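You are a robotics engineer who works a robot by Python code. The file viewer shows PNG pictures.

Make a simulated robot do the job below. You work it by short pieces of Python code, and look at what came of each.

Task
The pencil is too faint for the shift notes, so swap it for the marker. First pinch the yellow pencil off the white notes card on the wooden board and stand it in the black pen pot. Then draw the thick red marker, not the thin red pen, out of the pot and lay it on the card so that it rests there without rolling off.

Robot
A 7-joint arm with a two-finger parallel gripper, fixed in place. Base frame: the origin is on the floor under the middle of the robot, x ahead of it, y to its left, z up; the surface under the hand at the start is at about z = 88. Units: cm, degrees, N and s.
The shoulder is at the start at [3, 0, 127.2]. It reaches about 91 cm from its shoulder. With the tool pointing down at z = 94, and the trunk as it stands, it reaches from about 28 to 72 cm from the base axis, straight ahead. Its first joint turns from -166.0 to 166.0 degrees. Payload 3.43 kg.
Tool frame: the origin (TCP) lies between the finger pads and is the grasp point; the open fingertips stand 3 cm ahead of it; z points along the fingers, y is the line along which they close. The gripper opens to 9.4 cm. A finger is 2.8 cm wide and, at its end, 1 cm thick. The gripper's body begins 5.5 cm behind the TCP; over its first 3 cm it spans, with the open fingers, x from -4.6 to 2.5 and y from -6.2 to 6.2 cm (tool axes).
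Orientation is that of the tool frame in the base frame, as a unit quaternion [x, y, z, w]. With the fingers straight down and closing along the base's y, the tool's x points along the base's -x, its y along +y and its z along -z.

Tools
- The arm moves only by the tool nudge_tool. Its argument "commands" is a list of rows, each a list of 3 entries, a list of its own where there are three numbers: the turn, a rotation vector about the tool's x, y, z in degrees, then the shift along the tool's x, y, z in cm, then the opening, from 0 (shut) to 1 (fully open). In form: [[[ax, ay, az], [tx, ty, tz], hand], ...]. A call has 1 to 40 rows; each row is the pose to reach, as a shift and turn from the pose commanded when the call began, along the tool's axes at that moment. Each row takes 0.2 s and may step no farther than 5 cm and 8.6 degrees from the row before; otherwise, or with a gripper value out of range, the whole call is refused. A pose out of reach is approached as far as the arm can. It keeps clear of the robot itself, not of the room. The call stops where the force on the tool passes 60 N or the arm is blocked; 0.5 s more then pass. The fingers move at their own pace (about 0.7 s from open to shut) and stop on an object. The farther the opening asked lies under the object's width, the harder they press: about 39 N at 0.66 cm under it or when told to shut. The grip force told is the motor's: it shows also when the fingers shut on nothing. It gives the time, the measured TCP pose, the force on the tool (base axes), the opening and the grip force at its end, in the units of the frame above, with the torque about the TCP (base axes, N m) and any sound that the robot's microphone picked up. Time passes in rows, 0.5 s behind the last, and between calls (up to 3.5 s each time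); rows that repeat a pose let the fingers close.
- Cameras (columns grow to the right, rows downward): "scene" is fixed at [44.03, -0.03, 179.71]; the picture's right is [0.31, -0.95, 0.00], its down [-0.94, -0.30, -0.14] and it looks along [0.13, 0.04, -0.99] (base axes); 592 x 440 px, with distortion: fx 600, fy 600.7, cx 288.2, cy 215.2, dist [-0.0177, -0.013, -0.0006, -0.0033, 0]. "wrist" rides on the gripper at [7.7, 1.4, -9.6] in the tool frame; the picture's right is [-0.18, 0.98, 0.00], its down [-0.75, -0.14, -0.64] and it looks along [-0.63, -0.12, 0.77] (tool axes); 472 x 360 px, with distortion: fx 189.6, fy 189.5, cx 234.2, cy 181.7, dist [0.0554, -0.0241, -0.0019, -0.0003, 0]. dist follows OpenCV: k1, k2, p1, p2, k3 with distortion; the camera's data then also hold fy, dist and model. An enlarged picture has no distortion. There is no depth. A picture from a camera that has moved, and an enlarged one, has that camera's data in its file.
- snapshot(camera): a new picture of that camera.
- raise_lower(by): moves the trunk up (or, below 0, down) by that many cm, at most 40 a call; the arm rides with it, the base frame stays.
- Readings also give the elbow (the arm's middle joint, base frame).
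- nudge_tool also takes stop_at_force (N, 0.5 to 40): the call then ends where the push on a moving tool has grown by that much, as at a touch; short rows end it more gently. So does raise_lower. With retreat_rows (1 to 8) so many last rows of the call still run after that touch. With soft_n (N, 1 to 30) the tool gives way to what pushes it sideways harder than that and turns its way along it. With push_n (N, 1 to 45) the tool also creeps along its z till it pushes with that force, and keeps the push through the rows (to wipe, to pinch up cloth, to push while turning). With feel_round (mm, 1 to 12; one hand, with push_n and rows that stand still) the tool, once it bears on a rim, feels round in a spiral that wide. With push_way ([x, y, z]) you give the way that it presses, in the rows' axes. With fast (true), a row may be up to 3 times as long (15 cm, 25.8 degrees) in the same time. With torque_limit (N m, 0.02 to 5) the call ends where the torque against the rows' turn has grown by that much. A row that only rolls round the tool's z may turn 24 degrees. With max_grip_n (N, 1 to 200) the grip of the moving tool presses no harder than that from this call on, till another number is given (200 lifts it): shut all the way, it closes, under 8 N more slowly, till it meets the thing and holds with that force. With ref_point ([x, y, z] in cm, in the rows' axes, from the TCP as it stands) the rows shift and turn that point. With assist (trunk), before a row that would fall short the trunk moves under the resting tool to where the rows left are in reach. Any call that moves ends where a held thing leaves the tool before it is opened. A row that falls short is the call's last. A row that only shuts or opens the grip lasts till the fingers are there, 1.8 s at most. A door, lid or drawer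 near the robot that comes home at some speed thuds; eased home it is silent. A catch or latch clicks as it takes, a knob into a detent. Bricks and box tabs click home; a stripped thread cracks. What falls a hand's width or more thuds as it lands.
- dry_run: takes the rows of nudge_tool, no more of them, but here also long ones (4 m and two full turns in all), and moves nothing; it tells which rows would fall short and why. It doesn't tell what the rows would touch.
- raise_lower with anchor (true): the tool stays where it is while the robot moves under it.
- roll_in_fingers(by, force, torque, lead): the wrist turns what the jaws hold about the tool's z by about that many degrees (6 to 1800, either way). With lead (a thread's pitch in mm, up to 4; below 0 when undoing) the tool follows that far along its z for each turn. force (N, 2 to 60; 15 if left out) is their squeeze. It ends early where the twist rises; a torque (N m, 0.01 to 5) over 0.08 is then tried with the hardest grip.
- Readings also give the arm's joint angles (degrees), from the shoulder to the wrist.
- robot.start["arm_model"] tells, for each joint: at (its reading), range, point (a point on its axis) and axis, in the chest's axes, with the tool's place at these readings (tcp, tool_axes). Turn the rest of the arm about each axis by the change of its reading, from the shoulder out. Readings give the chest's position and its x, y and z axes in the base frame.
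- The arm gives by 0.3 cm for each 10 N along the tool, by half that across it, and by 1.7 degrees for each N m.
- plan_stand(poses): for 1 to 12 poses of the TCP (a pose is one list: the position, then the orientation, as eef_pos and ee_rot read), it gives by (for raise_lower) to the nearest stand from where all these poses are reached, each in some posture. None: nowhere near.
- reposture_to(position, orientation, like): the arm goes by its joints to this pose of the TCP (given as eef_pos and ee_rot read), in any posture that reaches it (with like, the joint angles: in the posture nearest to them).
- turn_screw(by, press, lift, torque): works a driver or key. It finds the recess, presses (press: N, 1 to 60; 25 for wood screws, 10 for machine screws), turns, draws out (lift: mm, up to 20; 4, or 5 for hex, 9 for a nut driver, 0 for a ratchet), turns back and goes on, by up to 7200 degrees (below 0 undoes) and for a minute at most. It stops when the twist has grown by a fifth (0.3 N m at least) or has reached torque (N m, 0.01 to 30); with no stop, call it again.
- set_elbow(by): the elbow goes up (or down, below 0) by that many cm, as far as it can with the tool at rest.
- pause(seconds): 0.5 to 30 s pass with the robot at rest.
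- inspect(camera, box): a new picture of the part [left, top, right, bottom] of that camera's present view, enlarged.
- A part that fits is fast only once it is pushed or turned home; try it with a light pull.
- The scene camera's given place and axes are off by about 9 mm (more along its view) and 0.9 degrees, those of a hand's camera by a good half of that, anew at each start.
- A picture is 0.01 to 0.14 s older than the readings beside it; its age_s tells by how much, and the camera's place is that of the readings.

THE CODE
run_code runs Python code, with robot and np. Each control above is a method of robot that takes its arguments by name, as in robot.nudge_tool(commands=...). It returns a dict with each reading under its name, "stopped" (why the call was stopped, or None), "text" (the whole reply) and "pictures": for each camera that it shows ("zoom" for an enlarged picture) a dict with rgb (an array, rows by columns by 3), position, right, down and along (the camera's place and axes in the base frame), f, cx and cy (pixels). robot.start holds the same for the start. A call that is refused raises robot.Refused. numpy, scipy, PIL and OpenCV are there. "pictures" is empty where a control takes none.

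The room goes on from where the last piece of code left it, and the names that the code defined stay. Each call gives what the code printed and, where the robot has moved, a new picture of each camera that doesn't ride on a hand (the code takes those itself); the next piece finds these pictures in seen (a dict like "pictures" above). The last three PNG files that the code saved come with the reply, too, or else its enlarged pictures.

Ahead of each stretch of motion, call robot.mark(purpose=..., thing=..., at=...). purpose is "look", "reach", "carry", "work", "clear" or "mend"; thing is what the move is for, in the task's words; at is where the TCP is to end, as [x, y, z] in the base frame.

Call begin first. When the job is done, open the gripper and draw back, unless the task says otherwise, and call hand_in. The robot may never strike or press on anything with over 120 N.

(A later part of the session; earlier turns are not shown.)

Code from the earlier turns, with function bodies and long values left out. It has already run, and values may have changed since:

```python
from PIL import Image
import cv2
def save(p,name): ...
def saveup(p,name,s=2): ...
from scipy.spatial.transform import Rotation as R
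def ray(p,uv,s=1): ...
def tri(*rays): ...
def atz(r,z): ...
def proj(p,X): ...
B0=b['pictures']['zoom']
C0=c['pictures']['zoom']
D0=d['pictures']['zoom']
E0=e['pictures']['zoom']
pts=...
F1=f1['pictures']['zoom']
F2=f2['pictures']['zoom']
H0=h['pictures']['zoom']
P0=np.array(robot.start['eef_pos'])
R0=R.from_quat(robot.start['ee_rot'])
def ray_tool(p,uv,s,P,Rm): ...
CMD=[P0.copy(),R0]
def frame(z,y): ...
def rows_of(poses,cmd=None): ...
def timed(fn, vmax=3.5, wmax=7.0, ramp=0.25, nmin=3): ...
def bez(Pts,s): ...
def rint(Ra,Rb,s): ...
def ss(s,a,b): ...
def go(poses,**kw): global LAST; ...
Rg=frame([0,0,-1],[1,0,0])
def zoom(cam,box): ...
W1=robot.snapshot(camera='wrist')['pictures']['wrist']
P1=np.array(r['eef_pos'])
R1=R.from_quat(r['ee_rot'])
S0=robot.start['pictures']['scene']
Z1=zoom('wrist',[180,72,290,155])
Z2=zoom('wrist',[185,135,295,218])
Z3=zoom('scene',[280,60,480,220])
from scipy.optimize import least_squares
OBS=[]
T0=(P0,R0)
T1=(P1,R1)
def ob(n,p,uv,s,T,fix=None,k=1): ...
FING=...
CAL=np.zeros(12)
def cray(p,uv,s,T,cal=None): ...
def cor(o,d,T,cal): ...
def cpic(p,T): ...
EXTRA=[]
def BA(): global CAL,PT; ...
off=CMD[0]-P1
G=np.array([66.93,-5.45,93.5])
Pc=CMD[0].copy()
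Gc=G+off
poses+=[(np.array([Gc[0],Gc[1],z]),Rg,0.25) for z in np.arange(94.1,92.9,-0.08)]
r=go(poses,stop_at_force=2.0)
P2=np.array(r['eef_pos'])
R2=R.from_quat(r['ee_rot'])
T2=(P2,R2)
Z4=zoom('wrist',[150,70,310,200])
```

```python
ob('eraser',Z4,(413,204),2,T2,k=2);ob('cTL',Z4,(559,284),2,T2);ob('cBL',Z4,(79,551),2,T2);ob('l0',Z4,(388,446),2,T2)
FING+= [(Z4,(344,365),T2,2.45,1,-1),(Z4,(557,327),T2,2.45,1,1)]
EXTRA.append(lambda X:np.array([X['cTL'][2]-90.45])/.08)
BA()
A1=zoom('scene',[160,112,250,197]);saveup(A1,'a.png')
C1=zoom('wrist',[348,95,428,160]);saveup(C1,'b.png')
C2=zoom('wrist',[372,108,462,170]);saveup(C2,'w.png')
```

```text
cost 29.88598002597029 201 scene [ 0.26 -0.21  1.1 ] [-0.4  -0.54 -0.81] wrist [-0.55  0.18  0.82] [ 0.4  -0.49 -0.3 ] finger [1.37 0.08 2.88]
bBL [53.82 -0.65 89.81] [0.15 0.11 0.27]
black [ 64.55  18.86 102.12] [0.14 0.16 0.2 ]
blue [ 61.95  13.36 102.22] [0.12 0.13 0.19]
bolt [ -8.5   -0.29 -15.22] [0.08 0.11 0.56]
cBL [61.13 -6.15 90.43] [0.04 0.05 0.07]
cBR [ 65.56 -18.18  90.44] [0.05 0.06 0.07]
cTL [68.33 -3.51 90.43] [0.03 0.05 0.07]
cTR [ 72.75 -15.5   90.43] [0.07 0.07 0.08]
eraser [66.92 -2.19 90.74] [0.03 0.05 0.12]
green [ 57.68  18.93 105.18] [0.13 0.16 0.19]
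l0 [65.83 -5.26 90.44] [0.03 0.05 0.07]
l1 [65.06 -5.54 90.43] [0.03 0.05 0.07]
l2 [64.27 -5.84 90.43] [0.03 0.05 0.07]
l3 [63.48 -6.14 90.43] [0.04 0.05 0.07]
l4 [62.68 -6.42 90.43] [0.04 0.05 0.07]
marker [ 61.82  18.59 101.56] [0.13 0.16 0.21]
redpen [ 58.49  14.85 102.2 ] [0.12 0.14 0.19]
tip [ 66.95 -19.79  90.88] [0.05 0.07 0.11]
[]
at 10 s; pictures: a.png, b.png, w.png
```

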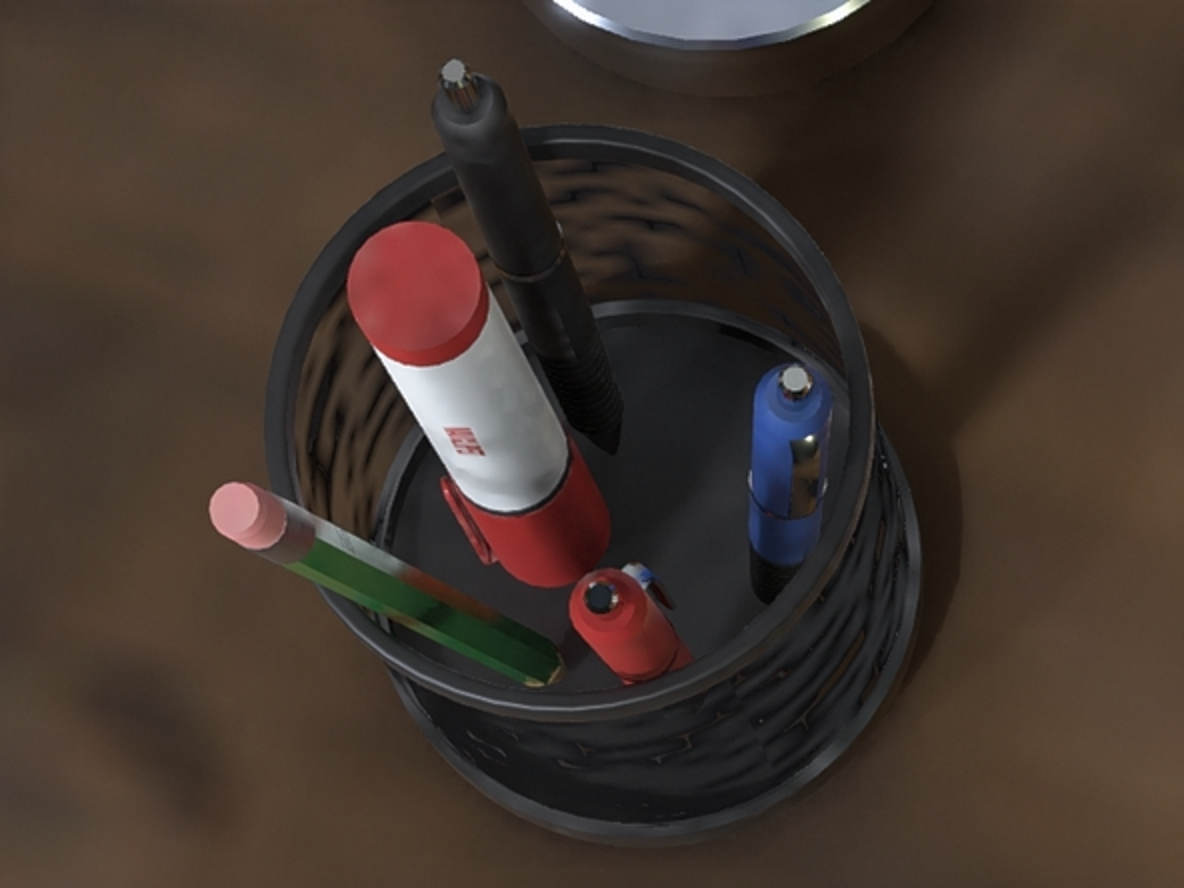

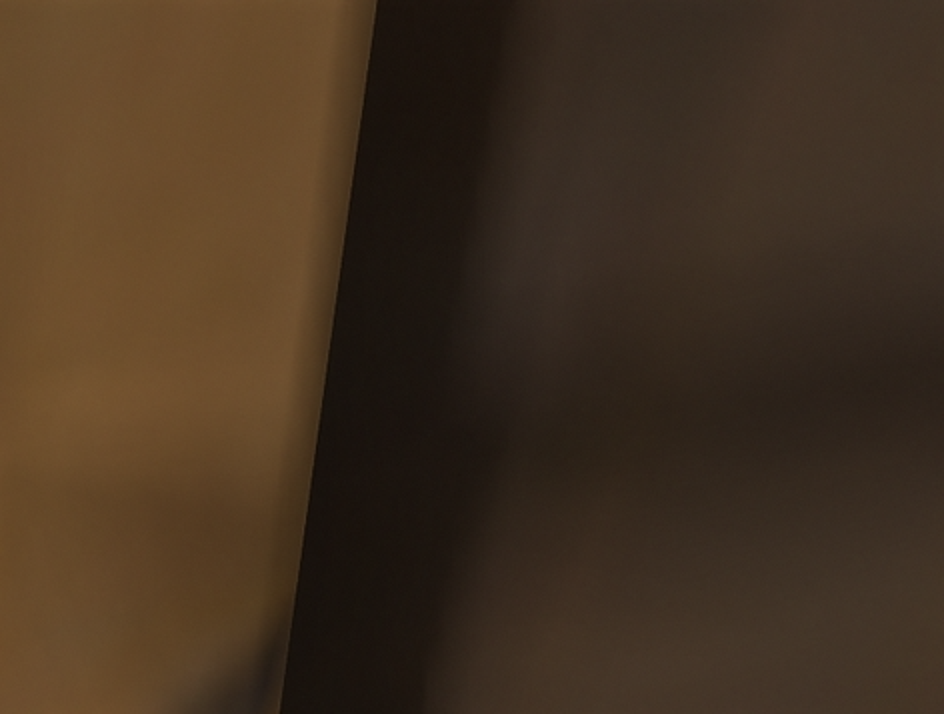

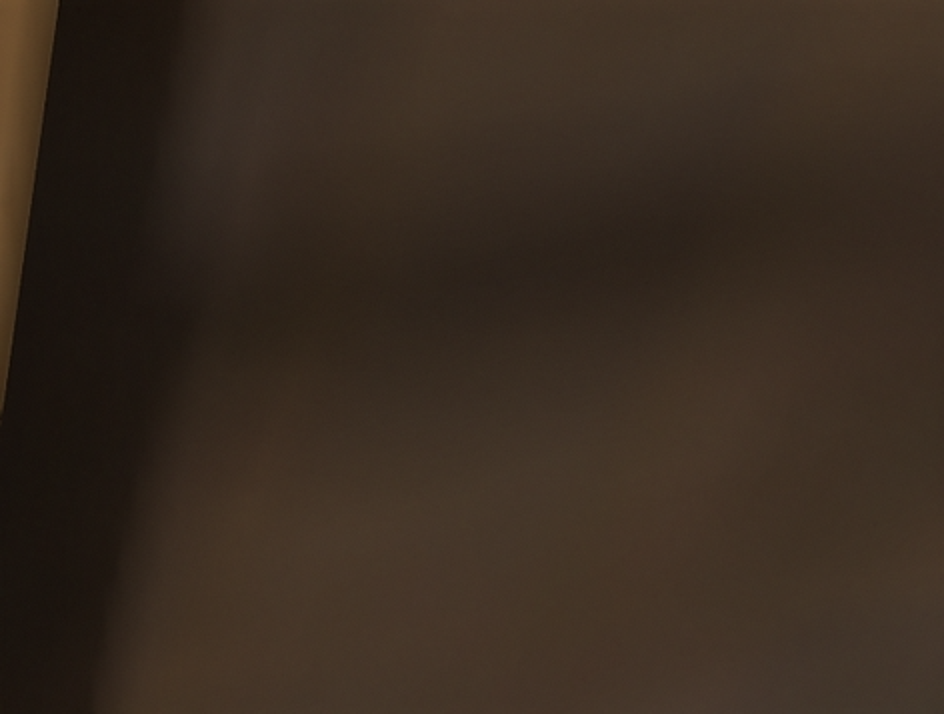

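```python
def fitcirc(obs,x0):
    rr=[cray(*o) for o in obs]
    s=least_squares(lambda x:[np.linalg.norm(atz(r,x[2])[:2]-x[:2])-x[3] for r in rr],x0);return s.x,np.abs(s.fun).max()
rim=[(A1,uv,2,None) for uv in [(580,125),(265,420),(875,410),(570,720),(780,207),(357,212),(790,622),(355,632)]]+[(C0,uv,2,T0) for uv in [(215,470),(490,246),(607,340),(330,561),(330,300)]]
print('rim outer',fitcirc(rim,[61,16,98,4]))
bot=[(A1,uv,2,None) for uv in [(920,570),(650,844),(840,765),(460,765)]]+[(C0,uv,2,T0) for uv in [(55,300),(265,118),(130,175),(80,378)]]
print('bottom outer',fitcirc(bot,[61,16,88,4]))
for n,uv in [('black',(612,453)),('marker',(548,525)),('green',(560,675)),('blue',(772,600)),('red',(690,700))]:
    print(n,atz(cray(A1,uv,2,None),88.3))
for n,uv in [('green',(249,200)),('red',(175,215)),('blue',(135,290)),('marker',(272,272))]:
    print(n,atz(cray(C0,uv,2,T0),88.3))
print('marker dia',np.linalg.norm(atz(cray(A1,(350,287),2,None),101.5)-atz(cray(A1,(487,287),2,None),101.5)))
print('pen dia',np.linalg.norm(atz(cray(A1,(754,410),2,None),101)-atz(cray(A1,(832,410),2,None),101)))
```

```text
rim outer (array([61.66, 17.  , 97.06,  4.21]), np.float64(0.15373133202316058))
bottom outer (array([61.69, 17.  , 87.9 ,  4.16]), np.float64(0.09208109141613185))
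black [63.17 18.06 88.3 ]
marker [61.82 18.63 88.3 ]
green [59.68 17.73 88.3 ]
blue [61.72 15.05 88.3 ]
red [59.89 15.75 88.3 ]
green [59.71 17.44 88.3 ]
red [59.8 15.5 88.3]
blue [61.94 14.92 88.3 ]
marker [62.07 18.69 88.3 ]
marker dia 1.7792084185920045
pen dia 1.0175115151449483
at 10 s; pictures: none, as the robot has not moved
```

```python
def ctool(p,uv,s,T,scene=False):
    o,d=cray(p,uv,s,None if scene else T);return T[1].inv().apply(o-T[0]),T[1].inv().apply(d)
for uv in [(557,327),(620,319),(655,355),(670,435),(711,438),(745,570),(790,710)]:
    o,dd=ctool(Z4,uv,2,T2);print(uv,o+dd*(1.35-o[0])/dd[0])
for uv in [(742,514),(785,522),(910,650),(575,545)]:
    o,dd=ctool(F2,uv,2,T0);print(uv,o+dd*(1.4-o[0])/dd[0]-[0,4.7,0])
Z5=zoom('scene',[340,110,470,210]);saveup(Z5,'a.png')
def Rtool(yaw,pitch,roll=0):
    # tool z heading yaw (0=+x), pitched down by pitch, camera up
    return R.from_euler('z',yaw,degrees=True)*R.from_euler('y',pitch,degrees=True)*R.from_euler('x',roll,degrees=True)*frame([1,0,0],[0,-1,0])
print(Rtool(90,0,13).as_matrix())
for be in (0,20,35,45):
    Rp=Rtool(90,0,13);Rm=Rtool(0,be)
    Rl=Rtool(110,90+be)
    ps=[([66.9,-5.4,101],Rg,0),([66,13.4,120],Rtool(90,0,0),0),([66,13.4,102],Rp,0),([66,10,103],Rp,0),([62,12,112],Rtool(50,be/2),0),([59.3,18.6,110],Rm,0),([59.3,18.6,101],Rm,0),([59.3,18.6,118],Rm,0),([65,-5,103],Rl,0),([65,-5,94],Rl,0)]
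    rr=robot.dry_run(commands=rows_of(ps));print(be,rr['text'],rr.keys())
```

```text
(557, 327) [1.35 1.26 3.  ]
(620, 319) [1.35 2.01 2.93]
(655, 355) [1.35 2.31 1.92]
(670, 435) [1.35 2.28 0.24]
(711, 438) [1.35 2.65 0.08]
(745, 570) [ 1.35  2.63 -1.98]
(790, 710) [ 1.35  2.67 -3.58]
(742, 514) [ 1.4   1.49 -4.17]
(785, 522) [ 1.4   1.68 -4.27]
(910, 650) [ 1.4   1.7  -5.24]
(575, 545) [ 1.4   0.46 -4.27]
[[ 0.22  0.97  0.  ]
 [-0.   -0.    1.  ]
 [ 0.97 -0.22  0.  ]]
0 every row is in reach dict_keys(['stopped', 'text', 'every row is in reach', 'pictures'])
20 every row is in reach dict_keys(['stopped', 'text', 'every row is in reach', 'pictures'])
35 every row is in reach dict_keys(['stopped', 'text', 'every row is in reach', 'pictures'])
45 every row is in reach dict_keys(['stopped', 'text', 'every row is in reach', 'pictures'])
at 10 s; pictures: scene, a.png
```

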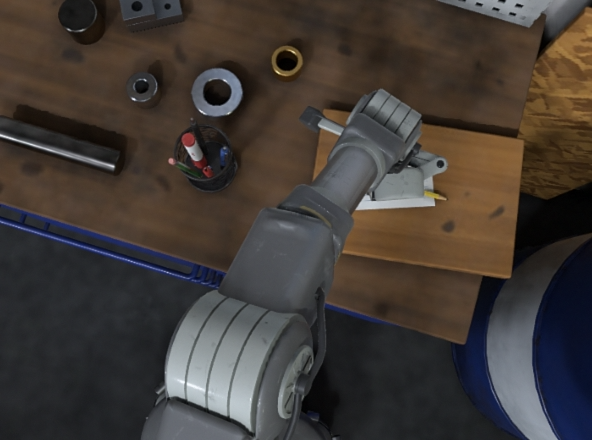

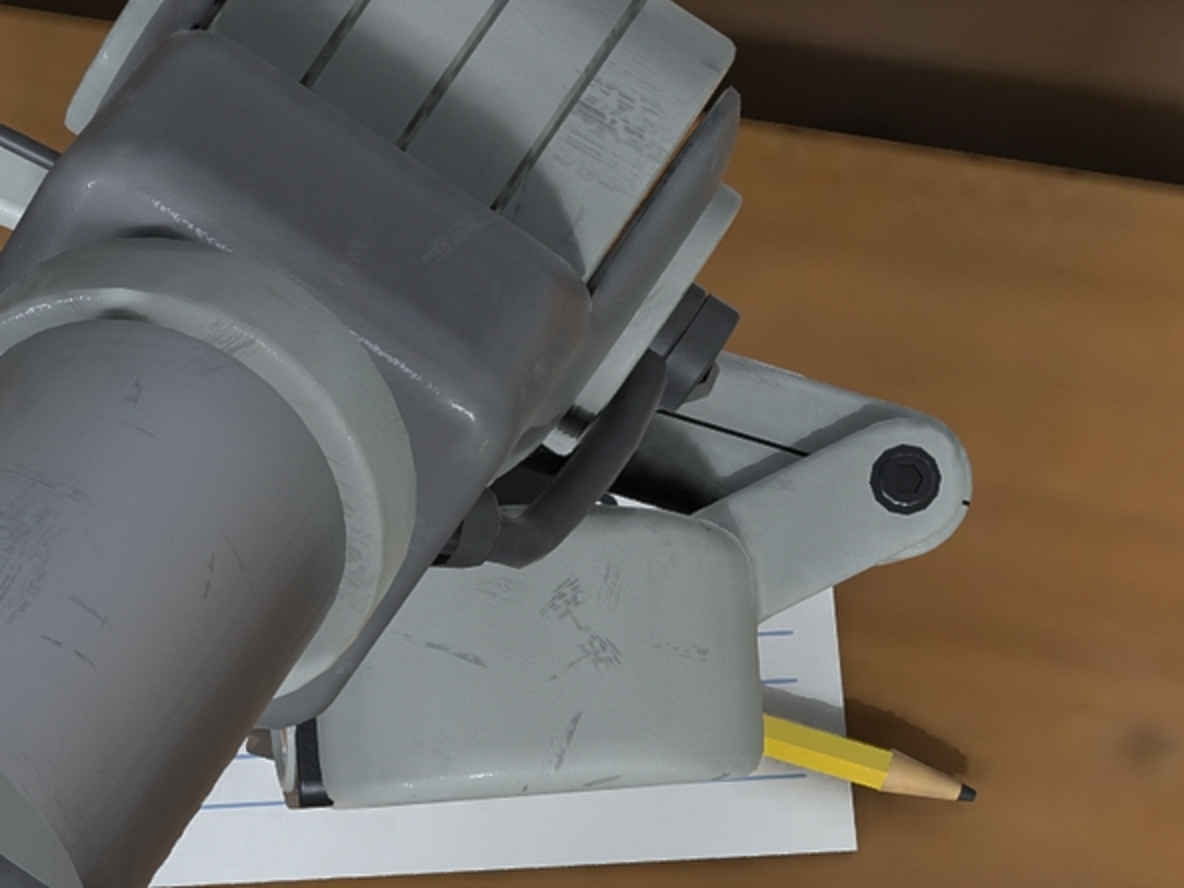

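```python
print(tri(ctool(H0,(760,97),2,T0,1),ctool(Z3,(984,527),2,T1,1),ctool(Z5,(905,479),2,T2,1)))
for uv in [(762,765),(335,805),(745,540)]:
    print([atz(ctool(Z5,uv,2,T2,1),z) for z in (-12,-16)])
for uv in [(985,225),(1026,450)]:
    print([atz(ctool(H0,uv,2,T0,1),z) for z in (-12,-16)])
CMD[0]=P2+[0,0,-0.04];CMD[1]=Rg
Pg=CMD[0]+[0,0,0.15]
robot.mark(purpose='reach',thing='yellow pencil',at=Pg.tolist())
r=go([(Pg,Rg,0.25),(Pg,Rg,0.0)],max_grip_n=22)
P3=np.array(r['eef_pos']);R3=R.from_quat(r['ee_rot']);T3=(P3,R3)
Z6=zoom('wrist',[150,70,310,200]);saveup(Z6,'a.png')
```

```text
(array([ -8.49,  -0.31, -15.16]), [0.02, 0.04, 0.06])
[array([ -8.17,  -4.09, -12.  ]), array([ -7.45,  -5.08, -16.  ])]
[array([ -2.42,  -6.5 , -12.  ]), array([ -2.01,  -7.36, -16.  ])]
[array([ -7.05,  -0.95, -12.  ]), array([ -6.39,  -2.11, -16.  ])]
[array([ -7.99,  -6.43, -12.  ]), array([ -7.2 ,  -4.83, -16.  ])]
[array([ -3.69,  -8.33, -12.  ]), array([ -3.27,  -6.57, -16.  ])]
t: 11.3
eef_pos: [67.13, -5.43, 93.65]
ee_rot: [0.708, 0.706, 0.001, -0.001]
force: [0.6, 0.3, 1.0]
ft_torque: [-0.06, -0.01, 0.01]
finger_gap: 0.67
grip_force: 22.9
joint angles: [-4.8, 77.0, -21.7, 54.9, 27.1, 52.5, 72.4]
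elbow: [39.23, 1.77, 131.97]
joints allow a turn about the tool's z of: [110.0, -280.0]
trunk travel left (down, up): [-28.2, 30.8]
chest position: [0.05, 0.07, 127.26]
chest axes: [[1.0, 0.0, -0.0003], [0.0, 1.0, 0.0], [0.0003, 0.0, 1.0]]
at 11 s; pictures: scene, a.png
```

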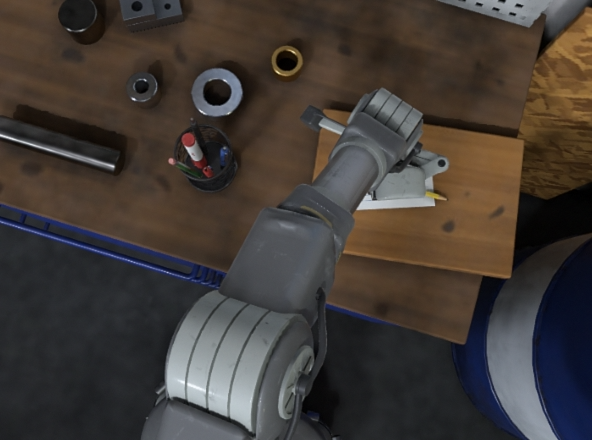

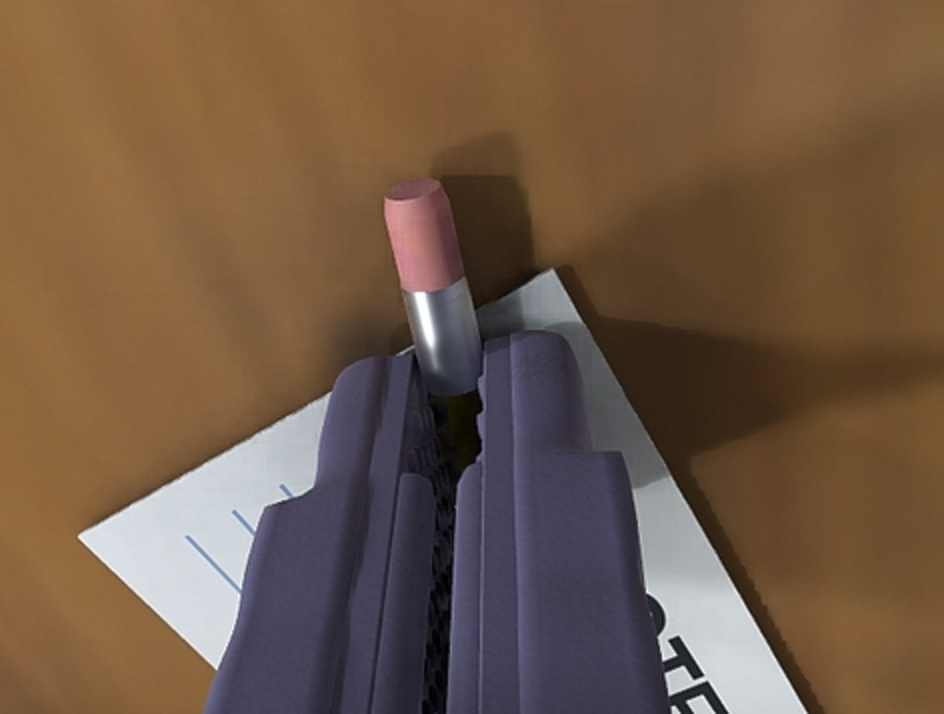

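```python
for nm,uv in [('cTL',(553,268)),('cBL',(78,536)),('l4',(186,536)),('l3',(233,511))]:
    print(nm,atz(cray(Z6,uv,2,T3),90.43)-PT[nm])
for nm,uv in [('cTL',(559,284)),('cBL',(79,551))]:
    print(nm,atz(cray(Z4,uv,2,T2),90.43)-PT[nm])
print(atz(cray(Z6,(413,189),2,T3),90.78),atz(cray(Z4,(413,204),2,T2),90.78))
Z7=zoom('wrist',[190,100,270,160]);saveup(Z7,'a.png')
Z8=zoom('scene',[340,110,470,210]);saveup(Z8,'b.png')
```

```text
cTL [ 0.02  0.09 -0.  ]
cBL [ 0.02  0.07 -0.  ]
l4 [-0.01  0.08 -0.  ]
l3 [-0.01  0.08  0.  ]
cTL [-0.01  0.01 -0.  ]
cBL [-0.01 -0.   -0.  ]
[66.99 -2.13 90.78] [66.91 -2.18 90.78]
at 11 s; pictures: a.png, b.png
```

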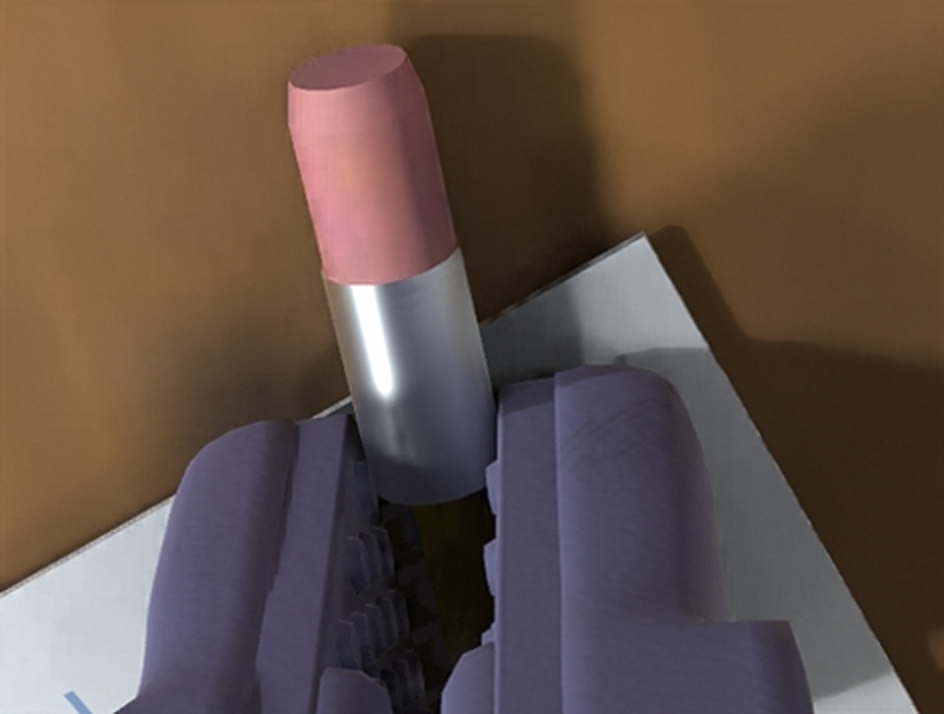

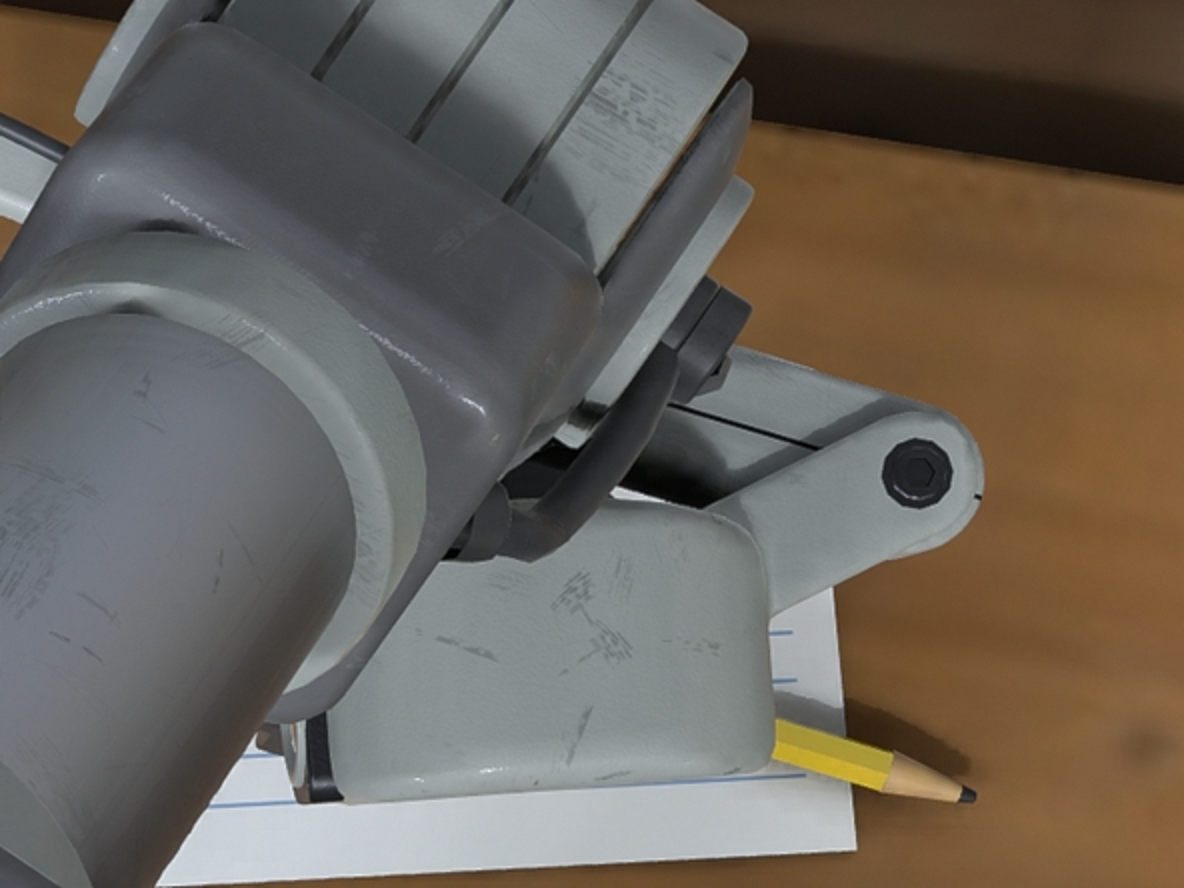

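```python
TIP=np.array([-14.35,0,2.87])
CMD[0]=P3.copy()-[0.08,0,0.04]
Rh=Rtool(90,0,7)
Ph=np.array([64.1,15.9,102.5])-Rh.apply(TIP)
Pc=CMD[0].copy()
fn=lambda s:(bez([Pc,Pc+[0,0,16],Ph+[0.5,-12,3],Ph],s),rint(Rg,Rh,ss(s,0.05,1.0)),0.0)
poses=timed(fn,vmax=3.0,wmax=6.5,ramp=0.25)
for P,Rr,g in poses: print(P,P+Rr.apply(TIP))
print(robot.dry_run(commands=rows_of(poses))['text'])
robot.mark(purpose='carry',thing='yellow pencil',at=Ph.tolist())
r=go(poses)
P4=np.array(r['eef_pos']);R4=R.from_quat(r['ee_rot']);T4=(P4,R4)
W4=robot.snapshot(camera='wrist')['pictures']['wrist'];saveup(W4,'w.png')
Z9=zoom('scene',[130,60,290,210]);saveup(Z9,'a.png')
```

```text
[67.05 -5.43 93.68] [ 67.05 -19.78  90.81]
[67.05 -5.43 94.16] [ 67.05 -19.78  91.29]
[67.05 -5.4  95.32] [ 67.05 -19.75  92.45]
[67.04 -5.31 97.25] [ 67.03 -19.65  94.32]
[67.01 -5.07 99.8 ] [ 66.97 -19.31  96.41]
[ 66.97  -4.62 102.64] [ 66.85 -18.57  98.19]
[ 66.91  -4.   105.26] [ 66.67 -17.39  99.34]
[ 66.85  -3.35 107.27] [ 66.48 -16.01  99.93]
[ 66.79  -2.67 108.93] [ 66.28 -14.44 100.26]
[ 66.74  -1.95 110.36] [ 66.08 -12.7  100.45]
[ 66.67  -1.18 111.62] [ 65.89 -10.78 100.6 ]
[ 66.61  -0.36 112.74] [ 65.69  -8.69 100.74]
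[ 66.55   0.53 113.74] [ 65.48  -6.44 100.91]
[ 66.48   1.51 114.64] [ 65.29  -4.01 101.13]
[ 66.4    2.59 115.43] [ 65.09  -1.41 101.42]
[ 66.32   3.83 116.13] [ 64.89   1.39 101.77]
[ 66.24   5.29 116.71] [ 64.7    4.45 102.18]
[ 66.13   7.12 117.13] [ 64.5    7.86 102.61]
[ 66.01   9.44 117.26] [ 64.3   11.54 102.88]
[ 65.92  11.36 117.08] [ 64.18  14.07 102.81]
[ 65.87  12.5  116.87] [ 64.12  15.35 102.62]
[ 65.85  12.96 116.76] [ 64.1   15.83 102.52]
[ 65.85  13.03 116.74] [ 64.1  15.9 102.5]
every row is in reach
t: 16.2
eef_pos: [65.83, 13.09, 116.84]
ee_rot: [0.53, 0.47, 0.467, -0.529]
force: [0.1, 0.4, 0.0]
ft_torque: [0.02, 0.0, 0.0]
finger_gap: 0.67
grip_force: 23.5
joint angles: [16.3, 71.5, 19.5, 61.1, 69.4, 85.5, 57.9]
elbow: [37.55, -8.92, 135.28]
joints allow a turn about the tool's z of: [110.0, -280.0]
trunk travel left (down, up): [-28.2, 30.8]
chest position: [0.06, 0.07, 127.26]
chest axes: [[1.0, 0.0, -0.0004], [0.0, 1.0, 0.0], [0.0004, 0.0, 1.0]]
at 16 s; pictures: scene, w.png, a.png
```

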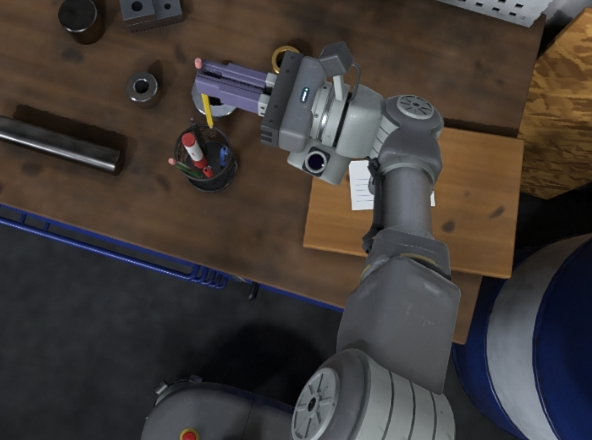

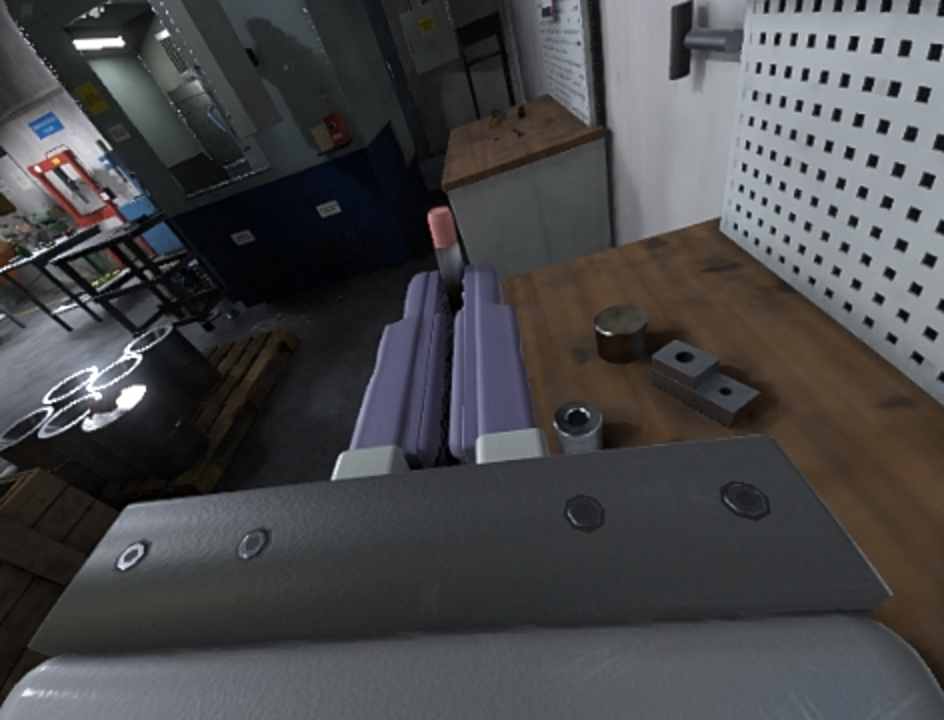

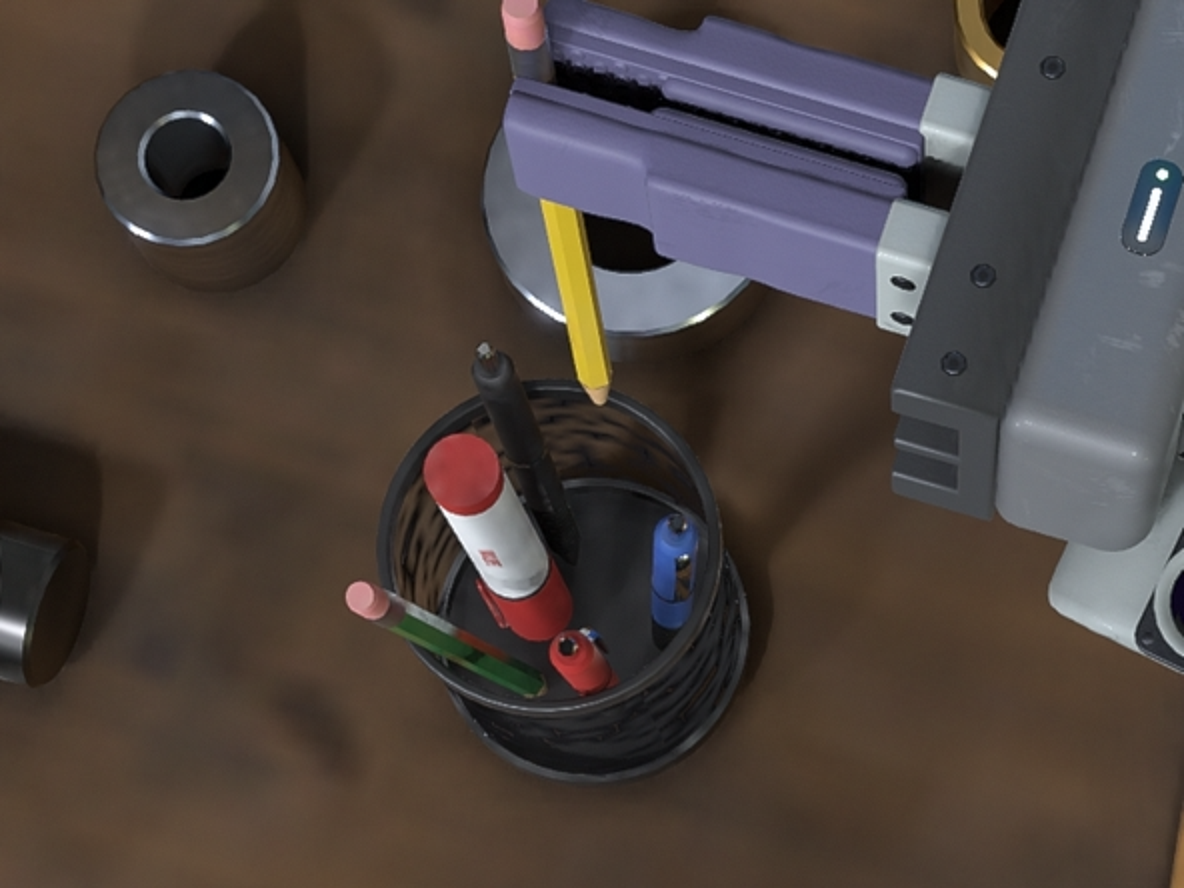

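```python
print('tip',atz(cray(Z9,(600,404),2,None),102.7),P4+R4.apply(TIP))
Z10=zoom('scene',[180,45,280,120]);saveup(Z10,'a.png')
Z11=zoom('scene',[250,80,410,200]);
def box_edges(lo,hi):
    import itertools
    V=[np.array(v) for v in itertools.product(*zip(lo,hi))]
    return [(a,b) for i,a in enumerate(V) for b in V[i+1:] if np.sum(a!=b)==1]
def draw(p,T,segs,name,s=2,ptsl=()):
    im=np.array(Image.fromarray(p['rgb'].astype(np.uint8)).resize((p['rgb'].shape[1]*s,p['rgb'].shape[0]*s),Image.BICUBIC));q=cpic(p,T)
    f=lambda X:tuple(int(round(v)) for v in (proj(q,X)+.5)*s-.5)
    for a_,b_ in segs: cv2.line(im,f(a_),f(b_),(0,255,0),1,cv2.LINE_AA)
    for X in ptsl: cv2.circle(im,f(X),4,(0,255,255),1,cv2.LINE_AA)
    Image.fromarray(im).save(name)
tw=lambda T,E:[(T[0]+T[1].apply(a_),T[0]+T[1].apply(b_)) for a_,b_ in E]
draw(Z11,None,tw(T4,box_edges([-8,-7.5,-16],[-2,-1,-8.5])),'b.png')
draw(Z10,None,tw(T4,box_edges([-1.4,-1.35,-4],[1.4,-.35,3])),'a.png',ptsl=[P4+R4.apply([3.27,0,2.87])])
```

```text
tip [ 63.97  15.82 102.7 ] [ 64.08  15.9  102.59]
at 16 s; pictures: b.png, a.png
```

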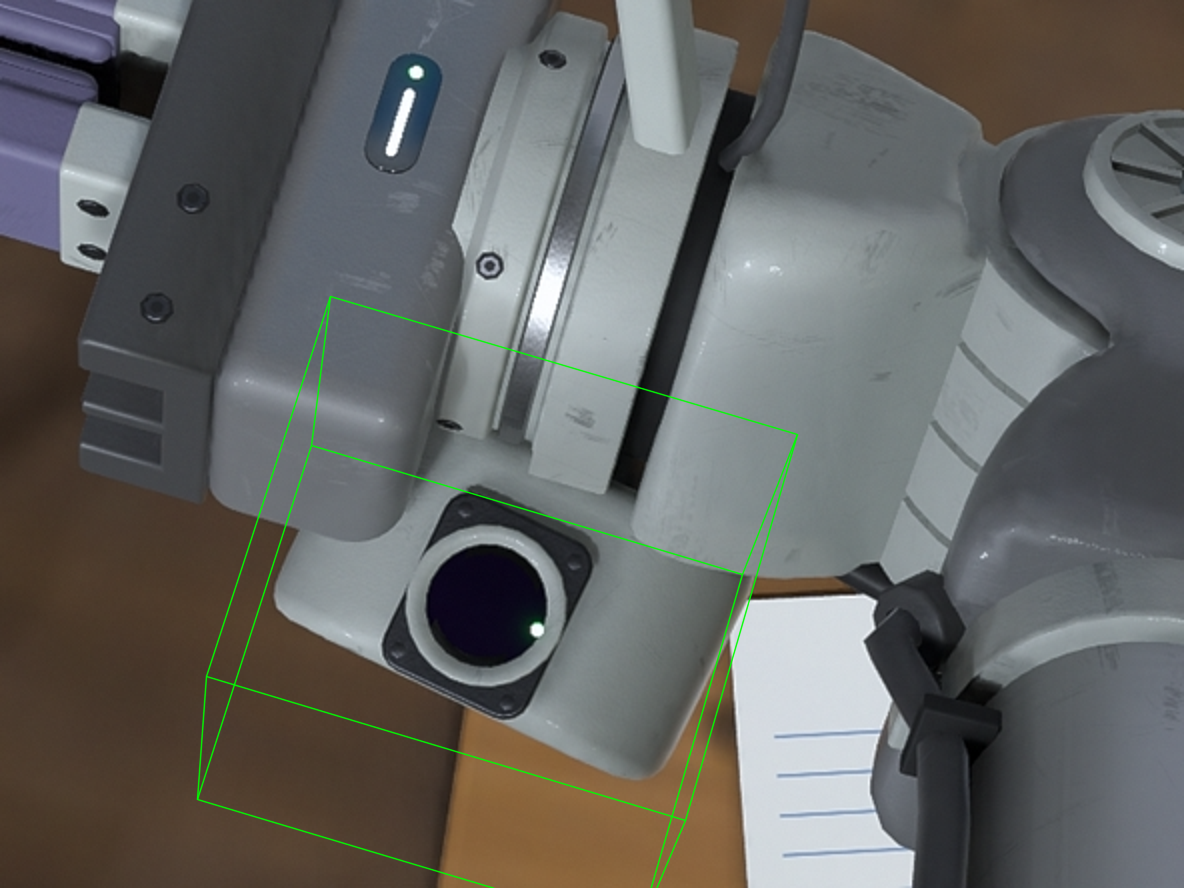

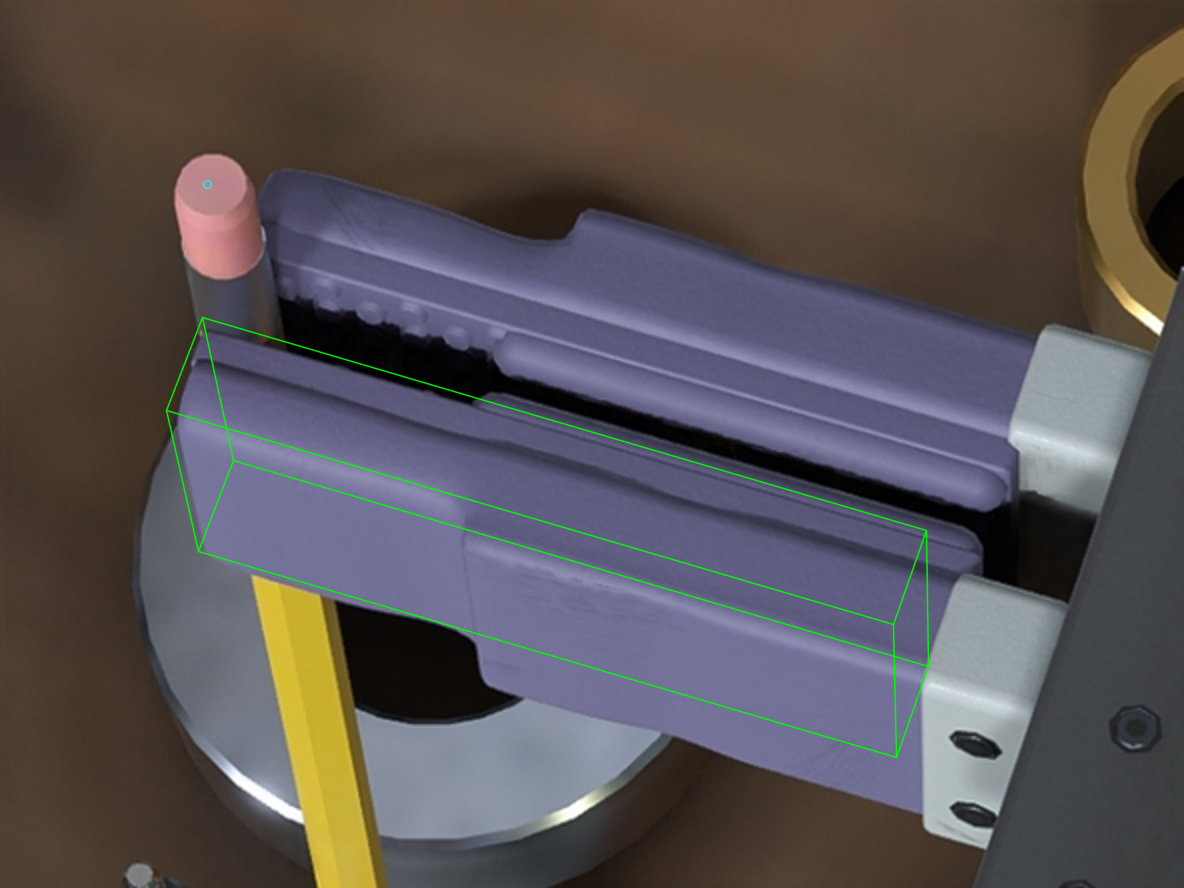

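```python
Rr_=Rtool(90,0,12.5)
tip0=CMD[0]+Rh.apply(TIP);tip1=np.array([62.8,16.15,88.1])
def fn(s):
    Rr=rint(Rh,Rr_,s);return (tip0+(tip1-tip0)*s-Rr.apply(TIP),Rr,0.0)
poses=timed(fn,vmax=1.4,ramp=0.35)
print(len(poses),robot.dry_run(commands=rows_of(poses))['text'])
robot.mark(purpose='carry',thing='yellow pencil',at=poses[-1][0].tolist())
r=go(poses)
P5=np.array(r['eef_pos']);R5=R.from_quat(r['ee_rot']);T5=(P5,R5)
print(P5+R5.apply(TIP))
W5=zoom('wrist',[130,80,330,240]);saveup(W5,'w.png')
Z12=zoom('scene',[150,90,290,200]);saveup(Z12,'a.png')
```

```text
17 every row is in reach
t: 19.8
eef_pos: [65.86, 13.33, 102.13]
ee_rot: [0.551, 0.444, 0.442, -0.551]
force: [0.1, 0.2, 0.1]
ft_torque: [0.01, 0.0, 0.01]
finger_gap: 0.67
grip_force: 22.8
joint angles: [12.7, 92.1, 16.8, 42.5, 68.7, 87.9, 60.0]
elbow: [38.46, -6.73, 122.07]
joints allow a turn about the tool's z of: [110.0, -240.0]
trunk travel left (down, up): [-28.2, 30.8]
chest position: [0.05, 0.07, 127.23]
chest axes: [[1.0, 0.0, -0.0003], [0.0, 1.0, 0.0], [0.0003, 0.0, 1.0]]
[62.77 16.17 88.11]
at 20 s; pictures: scene, w.png, a.png
```

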